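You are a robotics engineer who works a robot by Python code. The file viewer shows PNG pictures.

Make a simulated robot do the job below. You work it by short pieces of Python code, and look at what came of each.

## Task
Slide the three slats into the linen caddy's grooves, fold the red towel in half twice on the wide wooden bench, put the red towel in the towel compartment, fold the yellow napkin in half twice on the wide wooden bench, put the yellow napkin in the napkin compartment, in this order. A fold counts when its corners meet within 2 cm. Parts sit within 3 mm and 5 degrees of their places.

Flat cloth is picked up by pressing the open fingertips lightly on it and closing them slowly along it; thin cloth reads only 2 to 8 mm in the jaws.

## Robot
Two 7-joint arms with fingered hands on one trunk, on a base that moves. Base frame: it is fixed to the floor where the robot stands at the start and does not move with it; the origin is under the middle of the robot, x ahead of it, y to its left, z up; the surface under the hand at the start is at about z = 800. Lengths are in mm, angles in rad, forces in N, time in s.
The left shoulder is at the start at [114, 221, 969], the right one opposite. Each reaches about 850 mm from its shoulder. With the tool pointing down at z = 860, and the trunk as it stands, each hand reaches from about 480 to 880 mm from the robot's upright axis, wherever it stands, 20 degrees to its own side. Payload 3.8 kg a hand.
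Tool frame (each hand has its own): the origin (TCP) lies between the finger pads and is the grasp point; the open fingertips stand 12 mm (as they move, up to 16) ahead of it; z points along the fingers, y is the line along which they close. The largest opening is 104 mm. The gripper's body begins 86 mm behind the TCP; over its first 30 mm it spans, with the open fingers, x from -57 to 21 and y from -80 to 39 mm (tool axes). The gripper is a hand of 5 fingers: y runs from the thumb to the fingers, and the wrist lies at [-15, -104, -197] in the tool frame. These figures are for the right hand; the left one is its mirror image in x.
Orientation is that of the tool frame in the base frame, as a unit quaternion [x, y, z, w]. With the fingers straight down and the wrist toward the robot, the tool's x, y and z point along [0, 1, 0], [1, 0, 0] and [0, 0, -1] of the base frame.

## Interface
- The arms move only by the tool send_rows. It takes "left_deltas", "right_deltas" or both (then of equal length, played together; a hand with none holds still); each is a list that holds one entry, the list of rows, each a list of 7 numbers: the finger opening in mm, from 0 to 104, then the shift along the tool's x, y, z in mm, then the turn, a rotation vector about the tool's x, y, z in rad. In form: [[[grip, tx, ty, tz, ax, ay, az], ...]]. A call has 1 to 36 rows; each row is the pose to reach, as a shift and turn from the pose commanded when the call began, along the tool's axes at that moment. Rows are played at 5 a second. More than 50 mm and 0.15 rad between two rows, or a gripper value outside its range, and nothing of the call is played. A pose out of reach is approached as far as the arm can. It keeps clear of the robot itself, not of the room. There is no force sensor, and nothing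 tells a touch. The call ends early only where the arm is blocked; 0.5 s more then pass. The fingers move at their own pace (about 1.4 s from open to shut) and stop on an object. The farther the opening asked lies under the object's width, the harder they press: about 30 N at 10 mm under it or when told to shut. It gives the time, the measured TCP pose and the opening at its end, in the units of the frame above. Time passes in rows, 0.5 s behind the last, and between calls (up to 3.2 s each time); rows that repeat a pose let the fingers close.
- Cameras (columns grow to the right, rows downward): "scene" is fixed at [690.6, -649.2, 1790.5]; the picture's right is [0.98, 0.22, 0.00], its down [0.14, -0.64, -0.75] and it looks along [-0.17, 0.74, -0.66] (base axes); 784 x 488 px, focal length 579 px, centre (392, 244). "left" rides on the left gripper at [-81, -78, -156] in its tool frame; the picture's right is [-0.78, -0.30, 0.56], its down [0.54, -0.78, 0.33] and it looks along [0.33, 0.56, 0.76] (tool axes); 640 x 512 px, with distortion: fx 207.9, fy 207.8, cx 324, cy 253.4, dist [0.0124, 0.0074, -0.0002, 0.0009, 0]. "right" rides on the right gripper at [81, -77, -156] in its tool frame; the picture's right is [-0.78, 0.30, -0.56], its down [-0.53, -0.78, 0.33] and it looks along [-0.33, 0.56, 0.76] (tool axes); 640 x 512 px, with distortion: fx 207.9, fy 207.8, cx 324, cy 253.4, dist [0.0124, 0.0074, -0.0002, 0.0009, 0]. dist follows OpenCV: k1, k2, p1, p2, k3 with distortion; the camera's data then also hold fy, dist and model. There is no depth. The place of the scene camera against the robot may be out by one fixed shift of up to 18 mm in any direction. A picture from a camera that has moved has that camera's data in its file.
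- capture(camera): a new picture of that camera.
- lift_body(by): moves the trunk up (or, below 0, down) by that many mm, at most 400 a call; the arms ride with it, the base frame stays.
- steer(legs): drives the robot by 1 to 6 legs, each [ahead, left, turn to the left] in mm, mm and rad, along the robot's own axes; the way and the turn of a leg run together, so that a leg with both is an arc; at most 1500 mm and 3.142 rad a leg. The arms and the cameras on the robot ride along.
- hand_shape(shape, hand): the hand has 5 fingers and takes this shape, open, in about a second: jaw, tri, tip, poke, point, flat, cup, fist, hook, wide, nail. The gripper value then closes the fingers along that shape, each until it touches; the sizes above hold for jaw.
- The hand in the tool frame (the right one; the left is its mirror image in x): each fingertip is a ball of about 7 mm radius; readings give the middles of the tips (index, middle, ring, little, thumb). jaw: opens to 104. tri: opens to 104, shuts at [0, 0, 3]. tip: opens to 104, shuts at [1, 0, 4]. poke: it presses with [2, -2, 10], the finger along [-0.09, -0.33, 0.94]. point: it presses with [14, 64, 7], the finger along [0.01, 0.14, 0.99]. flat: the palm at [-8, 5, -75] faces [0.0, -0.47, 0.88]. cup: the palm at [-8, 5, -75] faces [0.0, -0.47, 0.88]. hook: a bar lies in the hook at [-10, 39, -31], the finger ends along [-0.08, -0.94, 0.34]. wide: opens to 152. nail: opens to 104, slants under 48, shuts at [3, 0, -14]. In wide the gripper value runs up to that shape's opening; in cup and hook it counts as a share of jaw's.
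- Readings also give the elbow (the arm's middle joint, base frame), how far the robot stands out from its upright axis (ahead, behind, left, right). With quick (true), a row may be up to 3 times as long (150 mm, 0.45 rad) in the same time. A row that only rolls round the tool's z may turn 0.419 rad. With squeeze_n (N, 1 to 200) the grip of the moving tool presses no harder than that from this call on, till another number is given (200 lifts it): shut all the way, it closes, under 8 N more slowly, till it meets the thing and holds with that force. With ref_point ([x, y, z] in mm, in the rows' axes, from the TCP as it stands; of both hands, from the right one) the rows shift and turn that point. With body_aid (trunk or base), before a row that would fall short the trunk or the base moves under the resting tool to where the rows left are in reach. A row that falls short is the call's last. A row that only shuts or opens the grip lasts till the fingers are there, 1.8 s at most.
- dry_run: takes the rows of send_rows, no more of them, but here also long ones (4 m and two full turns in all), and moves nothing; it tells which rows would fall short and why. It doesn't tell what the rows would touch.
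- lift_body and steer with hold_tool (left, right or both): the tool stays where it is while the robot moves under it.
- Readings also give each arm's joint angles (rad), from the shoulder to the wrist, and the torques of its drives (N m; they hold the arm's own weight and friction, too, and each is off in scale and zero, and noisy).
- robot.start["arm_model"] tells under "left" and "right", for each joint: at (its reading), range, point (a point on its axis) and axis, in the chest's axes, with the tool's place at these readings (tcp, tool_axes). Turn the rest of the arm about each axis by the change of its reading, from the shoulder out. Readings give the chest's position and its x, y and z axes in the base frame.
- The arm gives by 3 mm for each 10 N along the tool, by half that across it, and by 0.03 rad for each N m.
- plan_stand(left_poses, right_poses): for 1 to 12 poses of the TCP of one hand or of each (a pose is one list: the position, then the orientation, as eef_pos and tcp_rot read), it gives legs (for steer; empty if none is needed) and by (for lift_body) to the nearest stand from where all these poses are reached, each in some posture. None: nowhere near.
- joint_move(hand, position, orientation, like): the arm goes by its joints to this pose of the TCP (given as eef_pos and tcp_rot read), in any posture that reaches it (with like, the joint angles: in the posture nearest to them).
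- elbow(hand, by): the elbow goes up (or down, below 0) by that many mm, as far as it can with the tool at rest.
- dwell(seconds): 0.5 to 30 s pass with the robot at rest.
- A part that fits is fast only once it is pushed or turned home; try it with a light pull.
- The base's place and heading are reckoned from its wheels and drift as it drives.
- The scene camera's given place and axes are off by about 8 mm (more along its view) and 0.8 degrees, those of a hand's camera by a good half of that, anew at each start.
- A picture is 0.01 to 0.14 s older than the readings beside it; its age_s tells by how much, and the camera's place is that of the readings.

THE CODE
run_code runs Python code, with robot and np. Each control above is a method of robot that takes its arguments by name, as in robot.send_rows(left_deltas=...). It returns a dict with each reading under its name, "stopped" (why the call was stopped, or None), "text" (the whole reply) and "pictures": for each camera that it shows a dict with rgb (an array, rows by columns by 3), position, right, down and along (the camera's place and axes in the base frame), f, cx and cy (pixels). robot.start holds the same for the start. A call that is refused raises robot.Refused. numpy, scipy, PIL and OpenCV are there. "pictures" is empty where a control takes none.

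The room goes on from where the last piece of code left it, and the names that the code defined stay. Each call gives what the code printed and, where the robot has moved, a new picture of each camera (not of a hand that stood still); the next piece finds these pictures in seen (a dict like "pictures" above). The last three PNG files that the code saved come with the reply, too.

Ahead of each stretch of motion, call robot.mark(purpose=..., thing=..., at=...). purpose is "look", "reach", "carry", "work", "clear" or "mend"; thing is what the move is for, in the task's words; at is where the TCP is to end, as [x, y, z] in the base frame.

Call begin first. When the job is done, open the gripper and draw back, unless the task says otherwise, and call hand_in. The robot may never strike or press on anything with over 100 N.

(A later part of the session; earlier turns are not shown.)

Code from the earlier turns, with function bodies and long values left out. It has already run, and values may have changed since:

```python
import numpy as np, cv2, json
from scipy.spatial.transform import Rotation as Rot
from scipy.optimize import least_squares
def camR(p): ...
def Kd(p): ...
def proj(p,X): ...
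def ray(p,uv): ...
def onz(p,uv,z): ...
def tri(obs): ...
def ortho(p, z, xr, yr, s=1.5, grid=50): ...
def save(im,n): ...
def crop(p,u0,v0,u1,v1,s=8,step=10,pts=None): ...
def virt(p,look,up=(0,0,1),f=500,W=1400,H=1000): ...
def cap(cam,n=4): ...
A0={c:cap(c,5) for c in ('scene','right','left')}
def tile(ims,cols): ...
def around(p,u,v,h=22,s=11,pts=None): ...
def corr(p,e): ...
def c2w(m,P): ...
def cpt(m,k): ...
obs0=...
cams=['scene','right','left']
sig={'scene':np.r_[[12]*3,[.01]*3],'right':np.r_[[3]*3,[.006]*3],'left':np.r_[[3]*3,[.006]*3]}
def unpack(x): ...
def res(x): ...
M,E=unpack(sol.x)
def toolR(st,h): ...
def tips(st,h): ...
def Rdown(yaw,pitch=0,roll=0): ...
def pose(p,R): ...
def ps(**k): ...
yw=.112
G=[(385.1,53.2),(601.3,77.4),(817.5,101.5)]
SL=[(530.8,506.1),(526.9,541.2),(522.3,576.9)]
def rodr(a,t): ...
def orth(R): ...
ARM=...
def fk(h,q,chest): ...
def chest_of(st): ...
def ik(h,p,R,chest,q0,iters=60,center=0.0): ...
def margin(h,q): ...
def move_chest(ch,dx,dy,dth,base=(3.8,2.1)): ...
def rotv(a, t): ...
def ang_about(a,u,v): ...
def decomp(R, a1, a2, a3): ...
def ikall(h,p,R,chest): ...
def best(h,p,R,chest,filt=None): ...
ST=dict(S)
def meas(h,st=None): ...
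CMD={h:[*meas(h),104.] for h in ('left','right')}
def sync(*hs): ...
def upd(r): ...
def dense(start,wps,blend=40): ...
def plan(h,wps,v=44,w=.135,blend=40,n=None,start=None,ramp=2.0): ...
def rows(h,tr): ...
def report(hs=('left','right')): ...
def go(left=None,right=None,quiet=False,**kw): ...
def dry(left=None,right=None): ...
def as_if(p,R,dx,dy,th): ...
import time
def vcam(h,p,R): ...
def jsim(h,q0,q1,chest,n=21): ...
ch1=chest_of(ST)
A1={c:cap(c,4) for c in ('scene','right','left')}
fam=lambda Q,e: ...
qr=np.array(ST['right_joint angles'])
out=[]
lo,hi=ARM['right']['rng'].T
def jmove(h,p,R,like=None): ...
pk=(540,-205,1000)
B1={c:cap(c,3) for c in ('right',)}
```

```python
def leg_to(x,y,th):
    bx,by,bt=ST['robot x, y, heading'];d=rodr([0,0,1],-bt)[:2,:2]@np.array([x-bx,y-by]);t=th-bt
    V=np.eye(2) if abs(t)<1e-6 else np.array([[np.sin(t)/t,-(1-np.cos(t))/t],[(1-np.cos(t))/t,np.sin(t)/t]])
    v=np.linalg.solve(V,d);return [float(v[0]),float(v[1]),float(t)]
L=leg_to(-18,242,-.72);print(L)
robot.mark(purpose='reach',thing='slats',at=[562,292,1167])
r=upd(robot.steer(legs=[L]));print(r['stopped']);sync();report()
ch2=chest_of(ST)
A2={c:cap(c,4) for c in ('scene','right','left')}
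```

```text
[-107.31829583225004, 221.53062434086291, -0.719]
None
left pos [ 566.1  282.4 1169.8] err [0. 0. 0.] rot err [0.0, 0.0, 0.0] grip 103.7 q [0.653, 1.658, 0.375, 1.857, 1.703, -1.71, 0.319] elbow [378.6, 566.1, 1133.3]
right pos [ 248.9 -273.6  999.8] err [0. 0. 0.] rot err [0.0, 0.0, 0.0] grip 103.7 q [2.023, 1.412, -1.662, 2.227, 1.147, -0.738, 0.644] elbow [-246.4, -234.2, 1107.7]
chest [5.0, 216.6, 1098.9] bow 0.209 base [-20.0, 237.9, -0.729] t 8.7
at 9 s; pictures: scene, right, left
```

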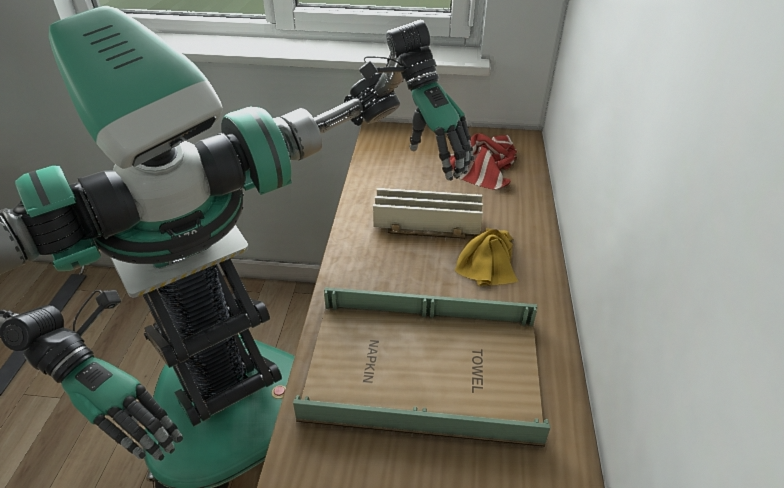

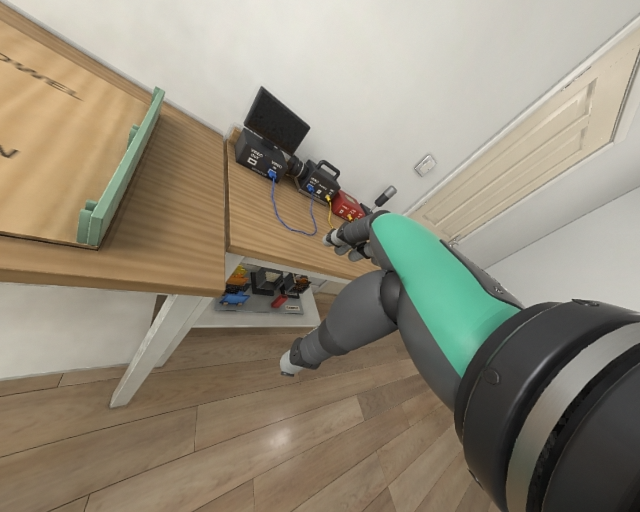

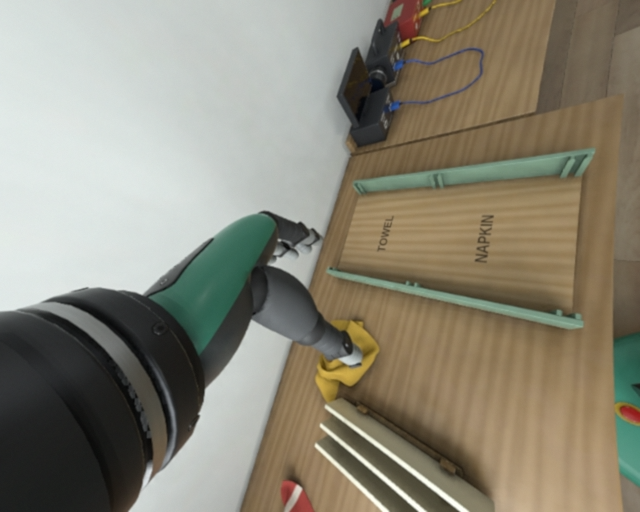

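```python
from scipy.ndimage import map_coordinates, gaussian_filter1d
def Rz(t): return rodr([0,0,1],t)
# boxes: (centre, R, half sizes, class)
def caddy_boxes(m):
    R=Rz(m['yaw']);B=[]
    for sd in (-1,1):
        B.append((c2w(m,[0,sd*(m['Wi']+m['t']/2),(m['H']+m['hb'])/2]),R,np.array([m['L'],m['t']/2,(m['H']-m['hb'])/2]),'g'))
        for g in (-1,0,1):
            for j in (-1,1):
                B.append((c2w(m,[g*m['g']+j*m['a'],sd*(m['Wi']-m['d']/2),(m['H']-m['dh']+m['hb'])/2]),R,np.array([m['rw']/2,m['d']/2,(m['H']-m['dh']-m['hb'])/2]),'g'))
    return B
def slat_box(m,c,R): return (np.array(c,float),R,np.array([m['sl']/2,m['st']/2,m['sh']/2]),'s')
def rack_boxes(m,idx=(0,1,2)):
    R=Rz(m['ryaw']);return [slat_box(m,np.array([m['rx'],m['ry'],m['zt']+m['rz']+m['sh']/2])+R@[m['su%d'%i],(i-1)*m['rp']+m['sv%d'%i],0],R) for i in idx]
EDG=[(a,s1,s2) for a in range(3) for s1 in (-1,1) for s2 in (-1,1)]
def eloc(e,t):
    a,s1,s2=e;v=np.zeros((len(t),3));v[:,a]=t;v[:,(a+1)%3]=s1;v[:,(a+2)%3]=s2;return v
def hit(B,o,D):
    """first hit: distance, box index, face"""
    tb=np.full(len(D),np.inf);ib=np.full(len(D),-1);fb=np.zeros(len(D),int)
    for i,(c,R,hs,_) in enumerate(B):
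        oo=(o-c)@R;dd=D@R;dd=np.where(abs(dd)<1e-9,1e-9,dd)
        t1=(-hs-oo)/dd;t2=(hs-oo)/dd;tn=np.minimum(t1,t2);tf=np.maximum(t1,t2).min(1);f=tn.argmax(1);tn=tn.max(1)
        k=(tn<tf)&(tn>0)&(tn<tb);tb[k]=tn[k];ib[k]=i;fb[k]=f[k]
    return tb,ib,fb
def is_cls(c,cl):
    r,g,b=c[...,0],c[...,1],c[...,2]
    if cl=='g': return (g>r*1.05)&(g>b*1.03)&(g<r*1.55)
    if cl=='w': return (r>g*1.12)&(g>b*1.12)&(r<g*1.55)&(b>g*.55)
    if cl=='s': return (r<g*1.09)&(r>g*.94)&(g>b*1.04)&(g<b*1.45)&(g>60)
def measure_edges(p,B,rng=3.,step=3.,only=None):
    im=p['rgb'].astype(float);H,W=im.shape[:2];out=[];o=p['position']
    for bi,(c,R,hs,cl) in enumerate(B):
        if only is not None and bi not in only: continue
        for e in EDG:
            ends=proj(p,c+(eloc(e,np.linspace(-1,1,9))*hs)@R.T)
            n=int(min(np.nansum(np.minimum(np.linalg.norm(np.diff(ends,axis=0),axis=1),200))/step,70))
            if n<1:continue
            t=(np.arange(n)+.5)/n*2-1;loc=eloc(e,t);X=c+(loc*hs)@R.T;uv=proj(p,X);tg=proj(p,X+R[:,e[0]]*.5)-uv
            ok=np.isfinite(uv).all(1)&(uv[:,0]>6)&(uv[:,0]<W-7)&(uv[:,1]>6)&(uv[:,1]<H-7)&(np.linalg.norm(((X-o)@camR(p).T)[:,:2],axis=1)<2.2*((X-o)@p['along']))
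            if not ok.any():continue
            loc,X,uv,tg=loc[ok],X[ok],uv[ok],tg[ok];nr=np.c_[-tg[:,1],tg[:,0]];nr/=np.linalg.norm(nr,axis=1,keepdims=True)
            def cls_at(d):
                _,ib,_=hit(B,o,ray(p,uv+nr*d));return ib
            a,b=cls_at(.15),cls_at(-.15);sg=np.where((a<0)&(b==bi),1,np.where((b<0)&(a==bi),-1,0));nr=nr*sg[:,None]
            ok=(sg!=0)
            if not ok.any():continue
            ok&=(cls_at(2.5)<0)&(cls_at(-2.)>=0)
            ds=np.arange(-rng-2,rng+2.01,.25)
            for i in np.where(ok)[0]:
                tt=np.array([-nr[i,1],nr[i,0]]);pr=0
                for k in (-1,0,1):
                    q=uv[i]+ds[:,None]*nr[i]+k*tt*.8;pr=pr+np.stack([map_coordinates(im[...,ch],[q[:,1],q[:,0]],order=1,mode='nearest') for ch in range(3)],1)/3
                f=(pr[:,0]-pr[:,1])/(pr.sum(1)/3+20) if cl=='g' else (pr[:,0]-pr[:,2])/(pr.sum(1)/3+20)
                g=gaussian_filter1d(f,2,order=1);gl=np.linalg.norm(gaussian_filter1d(pr,1.5,order=1,axis=0),axis=1)
                j=8+np.argmax(g[8:-8])
                if not(is_cls(pr[max(j-7,0)],cl) and is_cls(pr[min(j+7,len(ds)-1)],'w')):continue
                if gl[j-4:j+5].max()>4: g=gl;j=j-4+np.argmax(gl[j-4:j+5])
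                if not(g[j]>=g[j-1] and g[j]>=g[j+1]):continue
                d=ds[j]+.25*.5*(g[j-1]-g[j+1])/(g[j-1]-2*g[j]+g[j+1]-1e-12)
                out.append((bi,*loc[i],*(uv[i]+d*nr[i]),*nr[i]))
    return np.array(out).reshape(-1,8)
def edge_res(p,B,ob):
    bi=ob[:,0].astype(int);C=np.array([b[0] for b in B])[bi];R=np.array([b[1] for b in B])[bi];hs=np.array([b[2] for b in B])[bi]
    return ((proj(p,C+np.einsum('nij,nj->ni',R,ob[:,1:4]*hs))-ob[:,4:6])*ob[:,6:8]).sum(1)
def draw(p,B,box=None,s=3,ob=None):
    H,W=p['rgb'].shape[:2];u0,v0,u1,v1=box or (0,0,W,H);im=crop(p,u0,v0,u1,v1,s=s,step=50 if s<5 else 10)
    for bi,(c,R,hs,cl) in enumerate(B):
        for e in EDG:
            X=c+(eloc(e,np.linspace(-1,1,int(hs[e[0]])+3))*hs)@R.T;D=X-p['position'];d=np.linalg.norm(D,axis=1)
            t,_,_=hit(B,p['position'],D/d[:,None]);uv=proj(p,X[t>d-.3])
            for q in uv:
                if np.isfinite(q).all() and abs(q).max()<2000: cv2.circle(im,(int(round((q[0]-u0)*s)),int(round((q[1]-v0)*s))),1 if s>4 else 0,(255,0,255),-1)
    if ob is not None:
        for q in ob[:,4:6]: cv2.circle(im,(int(round((q[0]-u0)*s)),int(round((q[1]-v0)*s))),1,(0,0,255),-1)
    return im
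PAR={k:float(v) for k,v in M.items()};PAR.update(hb=6.,rw=8.,dh=1.,sl=277.,st=8.,sh=70.,rx=526.7,ry=541.3,rz=6.,ryaw=.112,rp=35.6,**{'su%d'%i:0. for i in range(3)},**{'sv%d'%i:0. for i in range(3)});PAR.pop('gm')
for c in cams:
    for i in range(6):PAR['%s%d'%(c,i)]=float(E[c][i])
VIEWS={}
def addview(name,p,cam,stand,rack=(0,1,2),extra=None):
    VIEWS[name]=dict(p=p,cam=cam,stand=stand,rack=rack,extra=extra,ob=None)
    for i in range(6):PAR.setdefault('v_%s%d'%(name,i),0.)
    for i in range(3):PAR.setdefault('b%d_%d'%(stand,i),0.)
STANDS={0:np.array([3.8,2.1,0]),1:np.array([*ST['robot x, y, heading'][:2],0])}
def drift(m,stand):
    R=Rz(m['b%d_2'%stand]);b=STANDS[stand];return R,b-R@b+[m['b%d_0'%stand],m['b%d_1'%stand],0]   # reckoned -> true
def camof(m,p,cam,stand,name=None):
    e=np.array([m['%s%d'%(cam,i)] for i in range(6)])
    if name: e=e+[m['v_%s%d'%(name,i)] for i in range(6)]
    q=corr(p,e)
    if cam!='scene' and stand:
        R,t=drift(m,stand);q['position']=R@q['position']+t
        for k in ('right','down','along'):q[k]=R@q[k]
    return q
def vcamof(m,name): v=VIEWS[name];return camof(m,v['p'],v['cam'],v['stand'],name)
def vboxes(m,name): v=VIEWS[name];return caddy_boxes(m)+rack_boxes(m,v['rack'])+(v['extra'](m) if v['extra'] else [])
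addview('s0',A2['scene'],'scene',0);addview('r0',A0['right'],'right',0);addview('l0',A0['left'],'left',0)
addview('r1',A1['right'],'right',0);addview('l1',A1['left'],'left',0);addview('rb',B1['right'],'right',0)
addview('l2',A2['left'],'left',1);addview('r2',A2['right'],'right',1)
for n in VIEWS:
    VIEWS[n]['ob']=measure_edges(vcamof(PAR,n),vboxes(PAR,n),rng=5);r=edge_res(vcamof(PAR,n),vboxes(PAR,n),VIEWS[n]['ob']);print(n,len(r),np.sqrt(np.mean(r**2)))
save(draw(vcamof(PAR,'l2'),vboxes(PAR,'l2'),(280,130,640,512),4,VIEWS['l2']['ob']),'l.png')
```

```text
s0 214 0.8416011179166256
r0 213 0.5345441094774634
l0 203 0.7300836069470789
r1 239 0.8890453521338083
l1 278 0.9921205559654139
rb 152 0.9000853554651536
l2 352 1.1120553221180218
r2 51 2.8588700962309166
at 9 s; pictures: l.png
```

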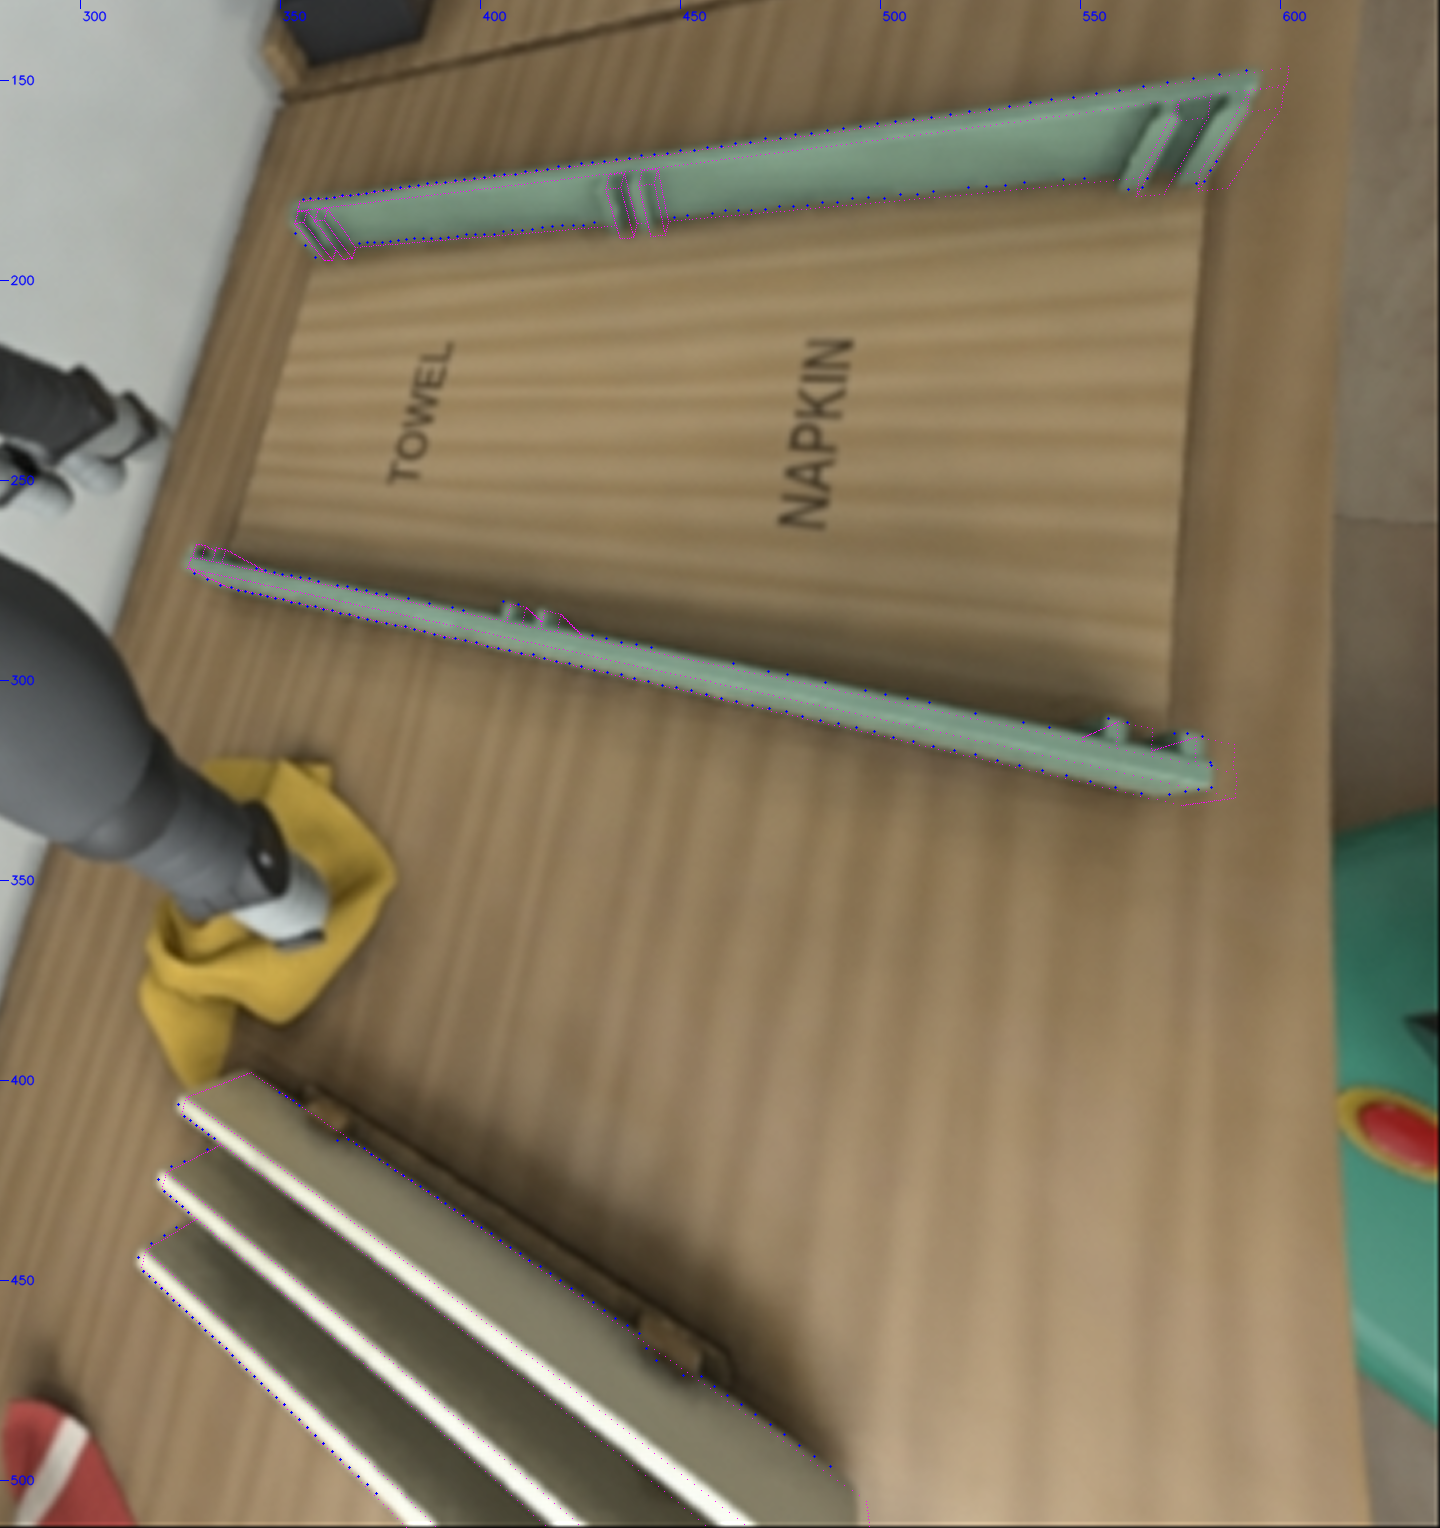

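```python
PTS={'s0':list(obs0['scene']),'r0':list(obs0['right']),'l0':list(obs0['left']),
 'l2':[(('w',-1,-1,1,1),(595,147.6)),(('w',-1,1,1,1),(583,327)),(('r',-1,-1,1),(577.3,315.5)),(('r',-1,1,1),(558.7,311.6)),(('r',0,-1,1),(415.5,284)),(('r',0,1,1),(407.2,282.2))]}
def prior_sig(k):
    if k.startswith('v_'): return 1e-6 if k.startswith('v_s') else (.5 if int(k[-1])<3 else .0015)
    for c in cams:
        if k.startswith(c): return sig[c][int(k[-1])]
    if k[0]=='b': return 8. if int(k[-1])<2 else .015
    if k[:2] in('su','sv'): return 1. if k[1]=='u' else .5
PRI={'zt':(800,3),'hb':(6,1),'rz':(6,2),'dh':(0,1),'rw':(8,.5),'st':(8,1.5)}
FIX=set(['b0_0','b0_1','b0_2'])
def solve(free=None,views=None,remeasure=(4,3,2.5),verbose=True):
    views=views or list(VIEWS)
    ks=[k for k in (free or PAR) if k not in FIX and not k.startswith('v_s')]
    for rng in remeasure:
        if rng:
            for n in views: VIEWS[n]['ob']=measure_edges(vcamof(PAR,n),vboxes(PAR,n),rng=rng)
        def f(x):
            m=dict(PAR);m.update(zip(ks,x));m['gm']=0;r=[]
            for n in views:
                q=vcamof(m,n);ob=VIEWS[n]['ob']
                if len(ob):
                    e=edge_res(q,vboxes(m,n),ob)/.35;r.append(np.sign(e)*np.sqrt(np.log1p(e*e))*.6)
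                for k,uv in PTS.get(n,[]): r.append((proj(q,k(m) if callable(k) else cpt(m,k))-uv)/.4)
            r.append([ (m[k]-PRI[k][0])/PRI[k][1] if k in PRI else (m[k]/prior_sig(k) if prior_sig(k) else 0) for k in ks])
            return np.nan_to_num(np.concatenate(r))
        s=least_squares(f,[PAR[k] for k in ks],x_scale='jac',max_nfev=25);PAR.update(zip(ks,map(float,s.x)))
    sd=dict(zip(ks,np.sqrt(np.diag(np.linalg.pinv(s.jac.T@s.jac)))))
    if verbose:
        print({k:(round(PAR[k],4 if abs(PAR[k])<.2 else 2),round(float(sd[k]),4 if sd[k]<.05 else 1)) for k in ks if not k.startswith('v_')})
        for n in views:
            r=edge_res(vcamof(PAR,n),vboxes(PAR,n),VIEWS[n]['ob']) if len(VIEWS[n]['ob']) else np.zeros(1);print(n,len(r),round(float(np.median(abs(r))),2),round(float(np.median(r)),2),np.round([PAR['v_%s%d'%(n,i)]*(1 if i<3 else 1000) for i in range(6)],1))
    return sd
t0=time.time();sd=solve(remeasure=(None,4,2.5));print(time.time()-t0)
save(draw(vcamof(PAR,'l2'),vboxes(PAR,'l2'),(300,130,640,512),4,VIEWS['l2']['ob']),'l.png')
```

```text
{'cx': (600.6, 1.4), 'cy': (76.16, 1.7), 'yaw': (0.1117, 0.0029), 'zt': (800.92, 1.8), 'L': (230.93, 0.7), 'Wi': (139.81, 0.4), 't': (9.67, 0.1), 'H': (57.7, 0.6), 'g': (217.6, 0.6), 'a': (8.7, 0.1), 'd': (8.32, 0.1), 'dh': (-0.27, 0.3), 'hb': (7.1, 0.6), 'rw': (7.52, 0.3), 'sl': (277.16, 1.1), 'st': (7.57, 0.5), 'sh': (68.49, 1.1), 'rx': (525.69, 1.9), 'ry': (539.96, 2.2), 'rz': (7.54, 1.1), 'ryaw': (0.1155, 0.0033), 'rp': (35.97, 0.4), 'su0': (0.1568, 0.7), 'su1': (-0.1158, 0.7), 'su2': (-0.041, 0.8), 'sv0': (-0.0143, 0.5), 'sv1': (0.0286, 0.4), 'sv2': (-0.0143, 0.5), 'scene0': (3.13, 3.5), 'scene1': (11.53, 2.2), 'scene2': (11.78, 3.5), 'scene3': (-0.0038, 0.0014), 'scene4': (0.0031, 0.0028), 'scene5':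 (-0.0015, 0.0021), 'right0': (1.32, 2.0), 'right1': (1.02, 1.6), 'right2': (4.86, 1.7), 'right3': (-0.0014, 0.002), 'right4': (0.0056, 0.0017), 'right5': (-0.0027, 0.0022), 'left0': (-2.28, 1.7), 'left1': (2.92, 1.9), 'left2': (-3.58, 1.9), 'left3': (0.0001, 0.002), 'left4': (-0.0022, 0.0017), 'left5': (0.0041, 0.0023), 'b1_0': (-3.13, 1.5), 'b1_1': (3.01, 1.4), 'b1_2': (-0.0056, 0.0014)}
s0 214 0.16 -0.01 [0. 0. 0. 0. 0. 0.]
r0 212 0.08 -0.0 [-0.1 -0.2  0.2  0.5 -0.2 -0.3]
l0 206 0.15 -0.03 [-0.2  0.2  0.1  1.6 -0.7  0.5]
r1 238 0.09 0.01 [ 0.4  0.2 -0.2  0.1  0.8 -0. ]
l1 286 0.2 -0.12 [ 0.7  0.   0.6 -1.8  0.1  0.4]
rb 152 0.14 -0.05 [-0.3 -0.1 -0.   0.2 -0.7  0. ]
l2 370 0.12 0.03 [-0.6 -0.1 -0.8  0.2  0.5 -0.6]
r2 54 0.25 -0.07 [ 0.1  0.1  0.2 -0.8  0.5  0.1]
107.38046288490295
at 9 s; pictures: l.png
```

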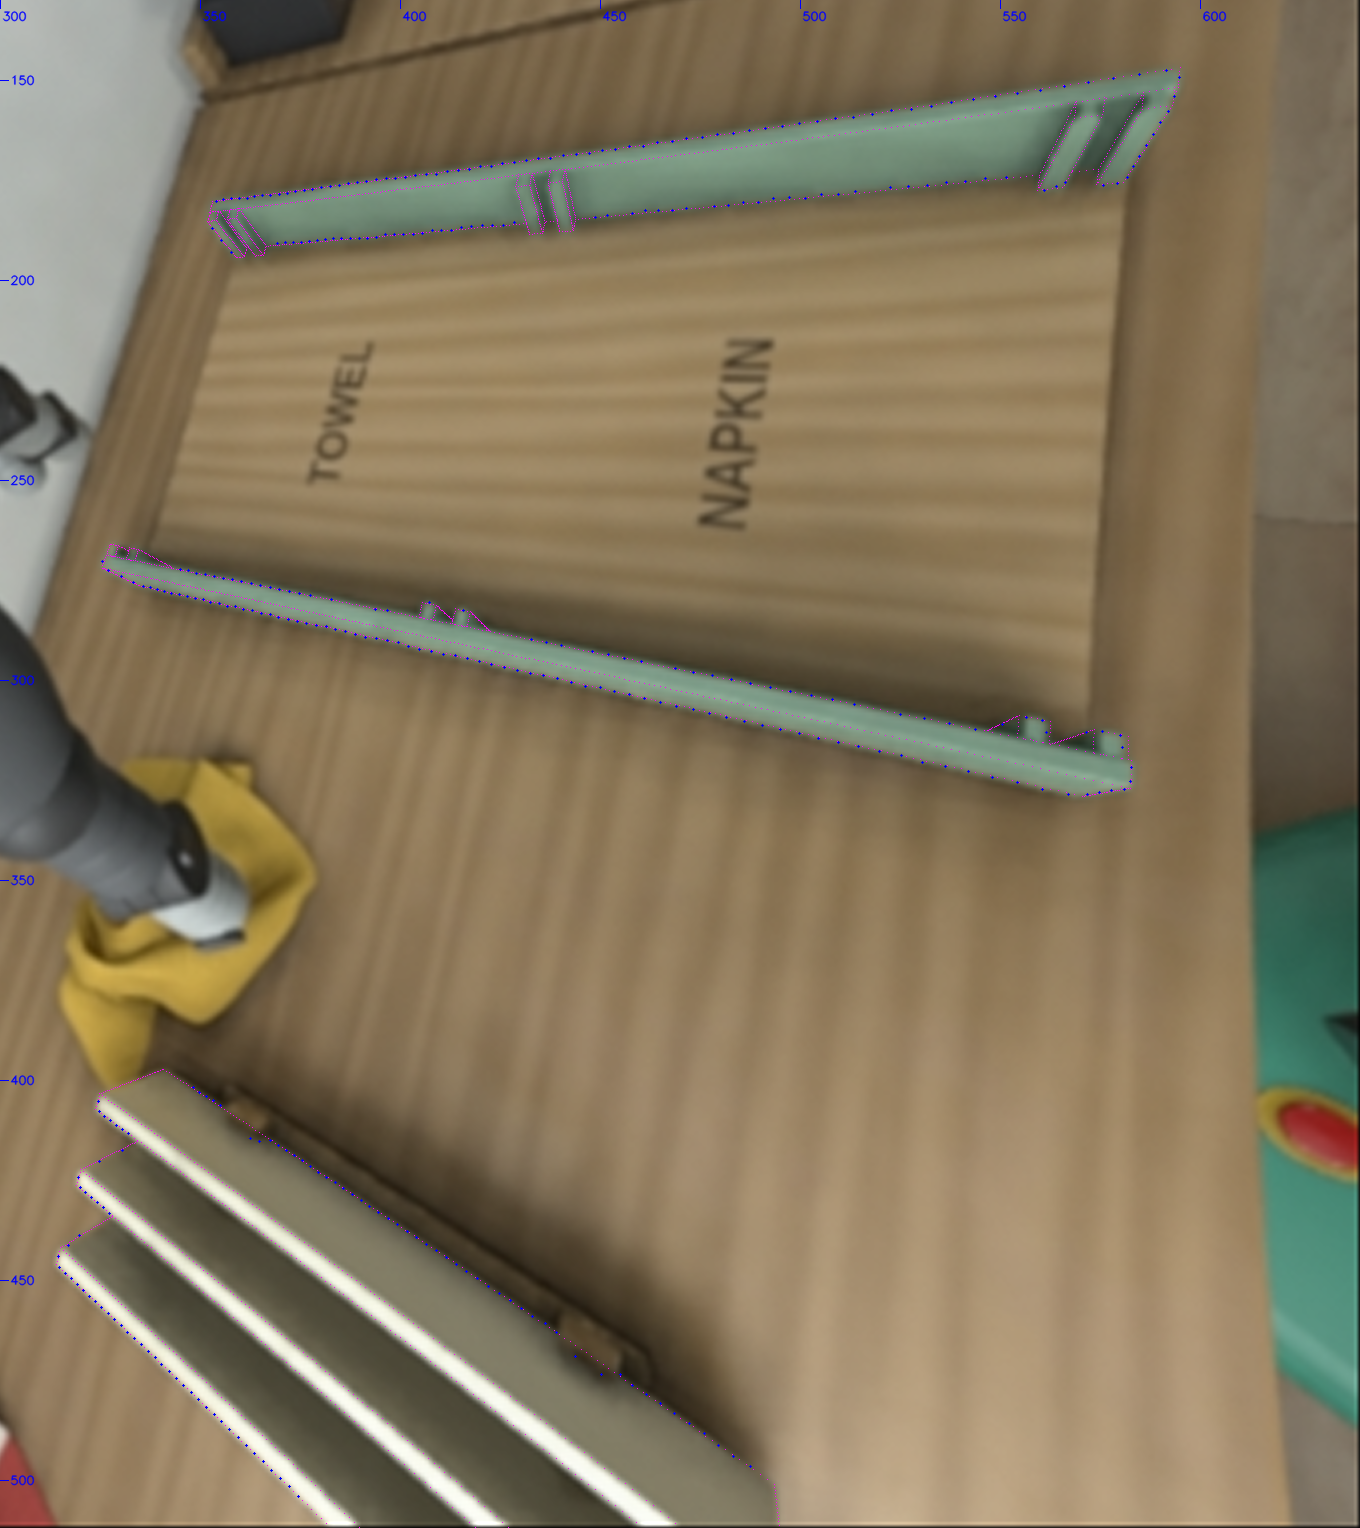

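```python
STAND=1
def t2r(p,R=None):   # true -> reckoned frame
    Rd,t=drift(PAR,STAND);q=Rd.T@(np.array(p,float)-t);return q if R is None else (q,Rd.T@R)
def r2t(p,R=None):
    Rd,t=drift(PAR,STAND);q=Rd@np.array(p,float)+t;return q if R is None else (q,Rd@R)
def rack_pose(i,dz,dv=0,du=0):   # dz above slat top
    b=rack_boxes(PAR,(i,))[0];return t2r(b[0]+b[1]@[du,dv,PAR['sh']/2+dz],Rdown(PAR['ryaw']+np.pi/2))
def groove_pose(g,z): return t2r(c2w(PAR,[g*PAR['g'],0,z-PAR['zt']]),Rdown(PAR['yaw']))
for i,g in ((0,1),(1,0),(2,-1)):
    print(rack_pose(i,0)[0],groove_pose(g,860)[0])
    dry(left=plan('left',[(*rack_pose(i,50),22),(*rack_pose(i,-10),22,0),(*rack_pose(i,75),22),(*groove_pose(g,945),22),(*groove_pose(g,865),22)]))
```

```text
[531.64 504.31 876.95] [820.75 102.09 860.  ]
left hand would fall short: row 11, 12, 13, 14, 15, 16, 17, 18, 19, 20, 21, 22, 23, 24, 25, 26 (row 11: joint 1, 6 at its end (1 is at the shoulder); short by 7.0 mm and 0.07 rad; another posture of the arm reaches the last pose; with body_aid the robot looks for a place from which the rows are in reach)
left fingertips at the last pose, as now bent (base frame): [[879.0, 103.0, 863.0], [878.0, 120.0, 862.0], [877.0, 137.0, 866.0], [872.0, 151.0, 885.0], [762.0, 95.0, 864.0]]
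[527.02 540.03 876.95] [604.65  76.63 860.  ]
left hand would fall short: row 12, 13, 14, 15, 16, 17, 18, 19, 20, 21, 22, 23, 24, 25, 26, 27, 28, 29 (row 12: joint 1, 6 at its end (1 is at the shoulder); short by 8.0 mm and 0.07 rad; another posture of the arm reaches the last pose; with body_aid the robot looks for a place from which the rows are in reach)
left fingertips at the last pose, as now bent (base frame): [[663.0, 78.0, 862.0], [662.0, 95.0, 861.0], [661.0, 112.0, 865.0], [656.0, 126.0, 884.0], [546.0, 70.0, 863.0]]
[522.76 575.7  876.95] [388.54  51.18 860.  ]
left hand would fall short: row 13, 14, 15, 16, 17, 18, 19, 20, 21, 22, 23, 24, 25, 26, 27, 28, 29, 30, 31, 32, 33, 34, 35, 36 (row 13: joint 1, 6 at its end (1 is at the shoulder); short by 9.0 mm and 0.07 rad; another posture of the arm reaches the last pose; with body_aid the robot looks for a place from which the rows are in reach)
left fingertips at the last pose, as now bent (base frame): [[447.0, 52.0, 862.0], [446.0, 69.0, 861.0], [445.0, 86.0, 865.0], [440.0, 101.0, 884.0], [330.0, 45.0, 863.0]]
at 9 s; pictures: scene
```

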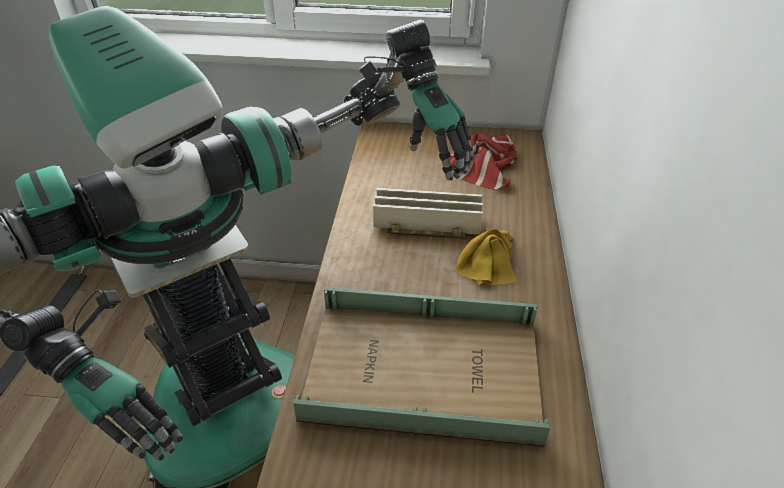

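```python
def listsol(h,p,R,ch,every=2):
    Q,el=ikall(h,p,R,ch);lo,hi=ARM[h]['rng'].T
    k=Q[:,5]<0 if len(Q) else []
    for q,e in list(zip(Q[k],el[k]))[::every]: print('  ',q,e.round(),round(np.minimum(q-lo,hi-q).min(),2))
for nm,(p,R) in [('rack0+',rack_pose(0,0)),('rack2+',rack_pose(2,0)),('rack0-',(rack_pose(0,0)[0],Rdown(yw-np.pi/2))),('g far',groove_pose(1,900)),('g mid',groove_pose(0,900)),('g near',groove_pose(-1,900))]:
    print(nm);listsol('left',p,R,ch2,3)
```

```text
rack0+
   [ 1.58  2.01 -1.48  2.14  1.22 -1.98  2.49] [ 294.  626. 1113.] 0.02
   [ 1.07  2.08 -1.13  2.14  1.38 -1.77  2.55] [ 299.  610. 1178.] 0.23
   [ 0.69  2.2  -0.91  2.14  1.53 -1.56  2.58] [ 306.  578. 1236.] 0.36
   [ 0.41  2.36 -0.8   2.14  1.68 -1.34  2.57] [ 314.  533. 1284.] 0.2
   [ 0.19  2.53 -0.77  2.14  1.84 -1.13  2.53] [ 322.  476. 1318.] 0.03
   [ 2.3  -0.19  1.98  2.14 -2.55 -0.64  1.12] [ 356.  163. 1225.] 0.22
   [ 2.06 -0.27  1.83  2.14 -2.22 -0.79  0.87] [ 357.  133. 1165.] 0.14
   [ 1.82 -0.31  1.65  2.14 -1.98 -0.97  0.73] [ 356.  120. 1100.] 0.1
   [ 1.57 -0.3   1.47  2.14 -1.8  -1.18  0.66] [ 352.  124. 1033.] 0.1
   [ 1.32 -0.26  1.3   2.14 -1.64 -1.4   0.62] [346. 146. 970.] 0.14
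   [ 1.09 -0.18  1.14  2.14 -1.49 -1.61  0.62] [339. 182. 915.] 0.23
   [ 0.88 -0.06  1.01  2.14 -1.34 -1.83  0.66] [331. 232. 871.] 0.18
   [ 2.96  0.27  2.32  2.14  2.29 -0.74  2.27] [ 339.  346. 1338.] 0.01
   [ 2.77  0.11  2.25  2.14  2.65 -0.61  2.  ] [ 346.  282. 1322.] 0.19
rack2+
   [ 1.82  2.2  -1.64  2.11  1.04 -1.98  2.24] [ 240.  643. 1084.] 0.03
   [ 1.41  2.2  -1.42  2.11  1.22 -1.78  2.33] [ 246.  636. 1149.] 0.22
   [ 1.03  2.26 -1.23  2.11  1.37 -1.58  2.39] [ 257.  613. 1210.] 0.3
   [ 0.71  2.36 -1.1   2.11  1.52 -1.36  2.42] [ 272.  576. 1263.] 0.21
   [ 0.43  2.47 -1.02  2.11  1.67 -1.15  2.41] [ 290.  527. 1303.] 0.09
   [ 2.45  0.07  1.96  2.11 -2.82 -0.46  1.17] [ 386.  236. 1263.] 0.04
   [ 2.23 -0.01  1.86  2.11 -2.35 -0.58  0.8 ] [ 397.  197. 1211.] 0.39
   [ 2.   -0.06  1.74  2.11 -2.04 -0.75  0.6 ] [ 402.  172. 1150.] 0.34
   [ 1.76 -0.09  1.61  2.11 -1.82 -0.96  0.5 ] [ 402.  163. 1085.] 0.31
   [ 1.52 -0.08  1.48  2.11 -1.65 -1.17  0.45] [ 396.  170. 1019.] 0.32
   [ 1.29 -0.05  1.36  2.11 -1.5  -1.38  0.45] [386. 193. 958.] 0.35
   [ 1.06  0.01  1.25  2.11 -1.36 -1.6   0.48] [371. 230. 905.] 0.4
   [ 0.84  0.1   1.15  2.11 -1.2  -1.8   0.54] [352. 279. 865.] 0.2
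   [ 0.62  0.21  1.07  2.11 -1.02 -2.    0.65] [331. 337. 840.] 0.01
   [ 2.82  0.25  2.09  2.11  2.53 -0.52  1.94] [ 359.  325. 1322.] 0.15
rack0-
   [ 2.82  2.43 -1.83  1.79  1.56 -1.98 -1.14] [250. 577. 912.] 0.03
   [ 2.54  2.38 -1.79  1.79  1.73 -1.79 -1.16] [229. 611. 954.] 0.18
   [ 2.25  2.34 -1.74  1.79  1.91 -1.6  -1.21] [ 214.  634. 1004.] 0.22
   [ 1.94  2.31 -1.66  1.79  2.09 -1.43 -1.29] [ 208.  646. 1061.] 0.25
   [ 1.62  2.3  -1.58  1.79  2.29 -1.27 -1.4 ] [ 211.  646. 1118.] 0.26
   [ 1.3   2.31 -1.49  1.79  2.52 -1.14 -1.56] [ 222.  634. 1174.] 0.25
   [ 0.99  2.34 -1.41  1.79  2.79 -1.05 -1.75] [ 241.  611. 1223.] 0.07
   [ 0.14  2.48 -1.3   1.79 -2.63 -1.1  -2.4 ] [ 331.  492. 1304.] 0.08
   [-0.11  2.54 -1.3   1.79 -2.38 -1.21 -2.57] [ 364.  445. 1302.] 0.02
   [ 2.63  0.51  1.81  1.79 -2.04 -1.47 -2.76] [ 415.  371. 1267.] 0.24
   [ 2.39  0.46  1.77  1.79 -1.86 -1.65 -2.83] [ 439.  335. 1229.] 0.17
   [ 2.16  0.43  1.72  1.79 -1.69 -1.84 -2.87] [ 456.  308. 1181.] 0.13
   [-0.32  0.71  1.31  1.79  1.56 -1.98 -1.14] [250. 577. 912.] 0.03
   [-0.6   0.76  1.35  1.79  1.73 -1.79 -1.16] [229. 611. 954.] 0.22
   [-0.89  0.8   1.41  1.79  1.91 -1.6  -1.21] [ 214.  634. 1004.] 0.26
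   [ 2.95  0.58  1.84  1.79 -2.31 -1.26 -2.62] [ 375.  429. 1298.] 0.02
g far
   [-1.11  2.46  1.02  0.84  1.4  -1.07  1.11] [ 469.  320. 1136.] 0.04
   [-1.01  2.53  0.72  0.84  1.64 -0.97  1.12] [ 463.  307. 1157.] 0.03
   [ 2.1  -0.04  2.31  0.84 -2.57 -0.69  0.42] [ 401.  175. 1164.] 0.25
   [ 2.01 -0.1   2.07  0.84 -2.25 -0.76  0.3 ] [ 394.  161. 1143.] 0.3
   [ 1.9  -0.14  1.82  0.84 -1.96 -0.85  0.23] [ 390.  152. 1120.] 0.26
   [ 1.79 -0.16  1.57  0.84 -1.7  -0.94  0.2 ] [ 389.  149. 1094.] 0.25
   [ 1.68 -0.14  1.32  0.84 -1.45 -1.04  0.2 ] [ 391.  152. 1068.] 0.26
   [ 1.57 -0.1   1.07  0.84 -1.22 -1.14  0.23] [ 395.  161. 1045.] 0.3
   [ 1.48 -0.03  0.82  0.84 -1.   -1.23  0.27] [ 402.  175. 1024.] 0.37
   [ 1.41  0.05  0.59  0.84 -0.78 -1.31  0.34] [ 411.  193. 1008.] 0.45
   [ 1.36  0.15  0.36  0.84 -0.55 -1.37  0.42] [421. 215. 998.] 0.55
   [ 1.33  0.26  0.13  0.84 -0.33 -1.42  0.51] [432. 238. 995.] 0.59
   [ 1.33  0.37 -0.11  0.84 -0.1  -1.44  0.61] [443. 261. 998.] 0.57
   [ 1.36  0.48 -0.36  0.84  0.13 -1.44  0.71] [ 453.  283. 1008.] 0.57
   [ 1.42  0.58 -0.63  0.84  0.35 -1.41  0.81] [ 461.  301. 1024.] 0.6
   [ 1.51  0.66 -0.92  0.84  0.58 -1.37  0.9 ] [ 468.  316. 1044.] 0.64
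   [ 1.64  0.71 -1.24  0.84  0.8  -1.3   0.98] [ 472.  325. 1068.] 0.7
   [ 1.79  0.73 -1.57  0.84  1.03 -1.22  1.05] [ 473.  328. 1094.] 0.78
   [ 1.94  0.71 -1.91  0.84  1.25 -1.13  1.09] [ 471.  325. 1119.] 0.66
   [ 2.07  0.66 -2.23  0.84  1.48 -1.03  1.12] [ 467.  316. 1143.] 0.34
   [ 2.16  0.58 -2.52  0.84  1.72 -0.93  1.11] [ 460.  302. 1164.] 0.05
g mid
   [-1.14  2.15  1.32  1.85  1.03 -1.56  1.72] [ 468.  406. 1125.] 0.02
   [-0.8   2.25  0.9   1.85  1.2  -1.38  1.8 ] [ 457.  395. 1183.] 0.32
   [-0.58  2.41  0.6   1.85  1.35 -1.2   1.87] [ 437.  372. 1234.] 0.15
   [ 0.86 -0.38  0.28  1.85 -0.88 -1.7   0.25] [254. 155. 890.] 0.02
   [ 0.81 -0.17  0.13  1.85 -0.68 -1.84  0.39] [291. 197. 870.] 0.17
   [ 0.8   0.05 -0.02  1.85 -0.45 -1.95  0.57] [330. 242. 866.] 0.06
   [ 0.94  0.62 -0.46  1.85  0.25 -2.    1.14] [424. 351. 927.] 0.01
   [ 1.1   0.8  -0.71  1.85  0.5  -1.93  1.34] [448. 380. 973.] 0.08
   [ 1.36  0.94 -1.05  1.85  0.72 -1.82  1.51] [ 464.  399. 1027.] 0.19
   [ 1.74  1.   -1.5   1.85  0.91 -1.67  1.64] [ 470.  407. 1086.] 0.34
   [ 2.13  0.97 -1.98  1.85  1.09 -1.5   1.75] [ 465.  403. 1145.] 0.5
   [ 2.42  0.84 -2.35  1.85  1.25 -1.32  1.83] [ 451.  388. 1201.] 0.21
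g near
   [-1.06  2.45  1.32  2.26  1.26 -1.85  2.36] [ 465.  322. 1155.] 0.09
   [-0.78  2.54  1.06  2.26  1.41 -1.63  2.41] [ 441.  315. 1220.] 0.02
   [ 2.08  0.69 -1.82  2.26  1.26 -1.85  2.36] [ 465.  322. 1155.] 0.16
   [ 2.36  0.6  -2.08  2.26  1.41 -1.63  2.41] [ 441.  315. 1220.] 0.25
   [ 2.6   0.45 -2.29  2.26  1.54 -1.41  2.43] [ 402.  303. 1276.] 0.25
   [ 2.78  0.28 -2.44  2.26  1.68 -1.18  2.42] [ 351.  287. 1320.] 0.12
   [ 2.93  0.08 -2.56  2.26  1.84 -0.96  2.37] [ 291.  267. 1348.] 0.01
at 9 s; pictures: none, as the robot has not moved
```

```python
tr=plan('left',[((550,380,1065),Rdown(.2),22)])
r=dry(left=tr)
if 'every row' in r['text']:
    robot.mark(purpose='reach',thing='first slat',at=[float(v) for v in rack_pose(0,-12)[0]])
    go(left=tr);print(ST['left_fingertips'])
    A3={c:cap(c,4) for c in ('scene','left')}
    addview('l3',A3['left'],'left',1)
    sc=camof(PAR,A3['scene'],'scene',0)
    def side(p,pt,R,x=0,yr=(-70,70),zr=(-110,25),s=6):
        Y,Z=np.meshgrid(np.arange(yr[0],yr[1],1/s),np.arange(zr[0],zr[1],1/s))
        uv=np.nan_to_num(proj(p,pt+np.stack([np.full_like(Y,x),Y,Z],-1)@R.T),nan=-9).astype(np.float32)
        im=cv2.remap(np.ascontiguousarray(p['rgb']),uv[...,0],uv[...,1],cv2.INTER_CUBIC);im=(255*(im/255.)**.7).astype(np.uint8)
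        for y in range(yr[0],yr[1],10):cv2.line(im,((y-yr[0])*s,0),((y-yr[0])*s,im.shape[0]),(0,200,255),1);cv2.putText(im,str(y),((y-yr[0])*s+2,12),0,.4,(0,0,255),1)
        for z in range(zr[0],zr[1],10):cv2.line(im,(0,(z-zr[0])*s),(im.shape[1],(z-zr[0])*s),(0,200,255),1);cv2.putText(im,str(z),(2,(z-zr[0])*s-2),0,.4,(0,0,255),1)
        return im
    pt,R=r2t(*meas('left'))
    save(tile([side(sc,pt,R,-3),side(vcamof(PAR,'l3'),pt,R,-3)],2),'h.png')
```

```text
every row is in reach
left fingertips at the last pose, as now bent (base frame): [[608.0, 386.0, 1061.0], [605.0, 403.0, 1060.0], [603.0, 420.0, 1064.0], [597.0, 434.0, 1083.0], [492.0, 369.0, 1062.0]]
left pos [ 550.4  381.9 1064.5] err [ 0.4  1.9 -0.5] rot err [-0.004, -0.007, -0.0] grip 23.6 q [-0.649, 1.243, 1.588, 2.29, 1.183, -2.005, 1.04] elbow [332.1, 603.2, 1052.2]
chest [4.1, 219.7, 1100.3] bow 0.205 base [-20.0, 237.7, -0.727] t 10.9
[[-6.2, 17.3, 4.1], [11.1, 19.2, 4.8], [27.0, 18.9, -0.1], [41.7, 21.5, -12.2], [-0.3, -16.3, 2.0]]
at 11 s; pictures: scene, left, h.png
```

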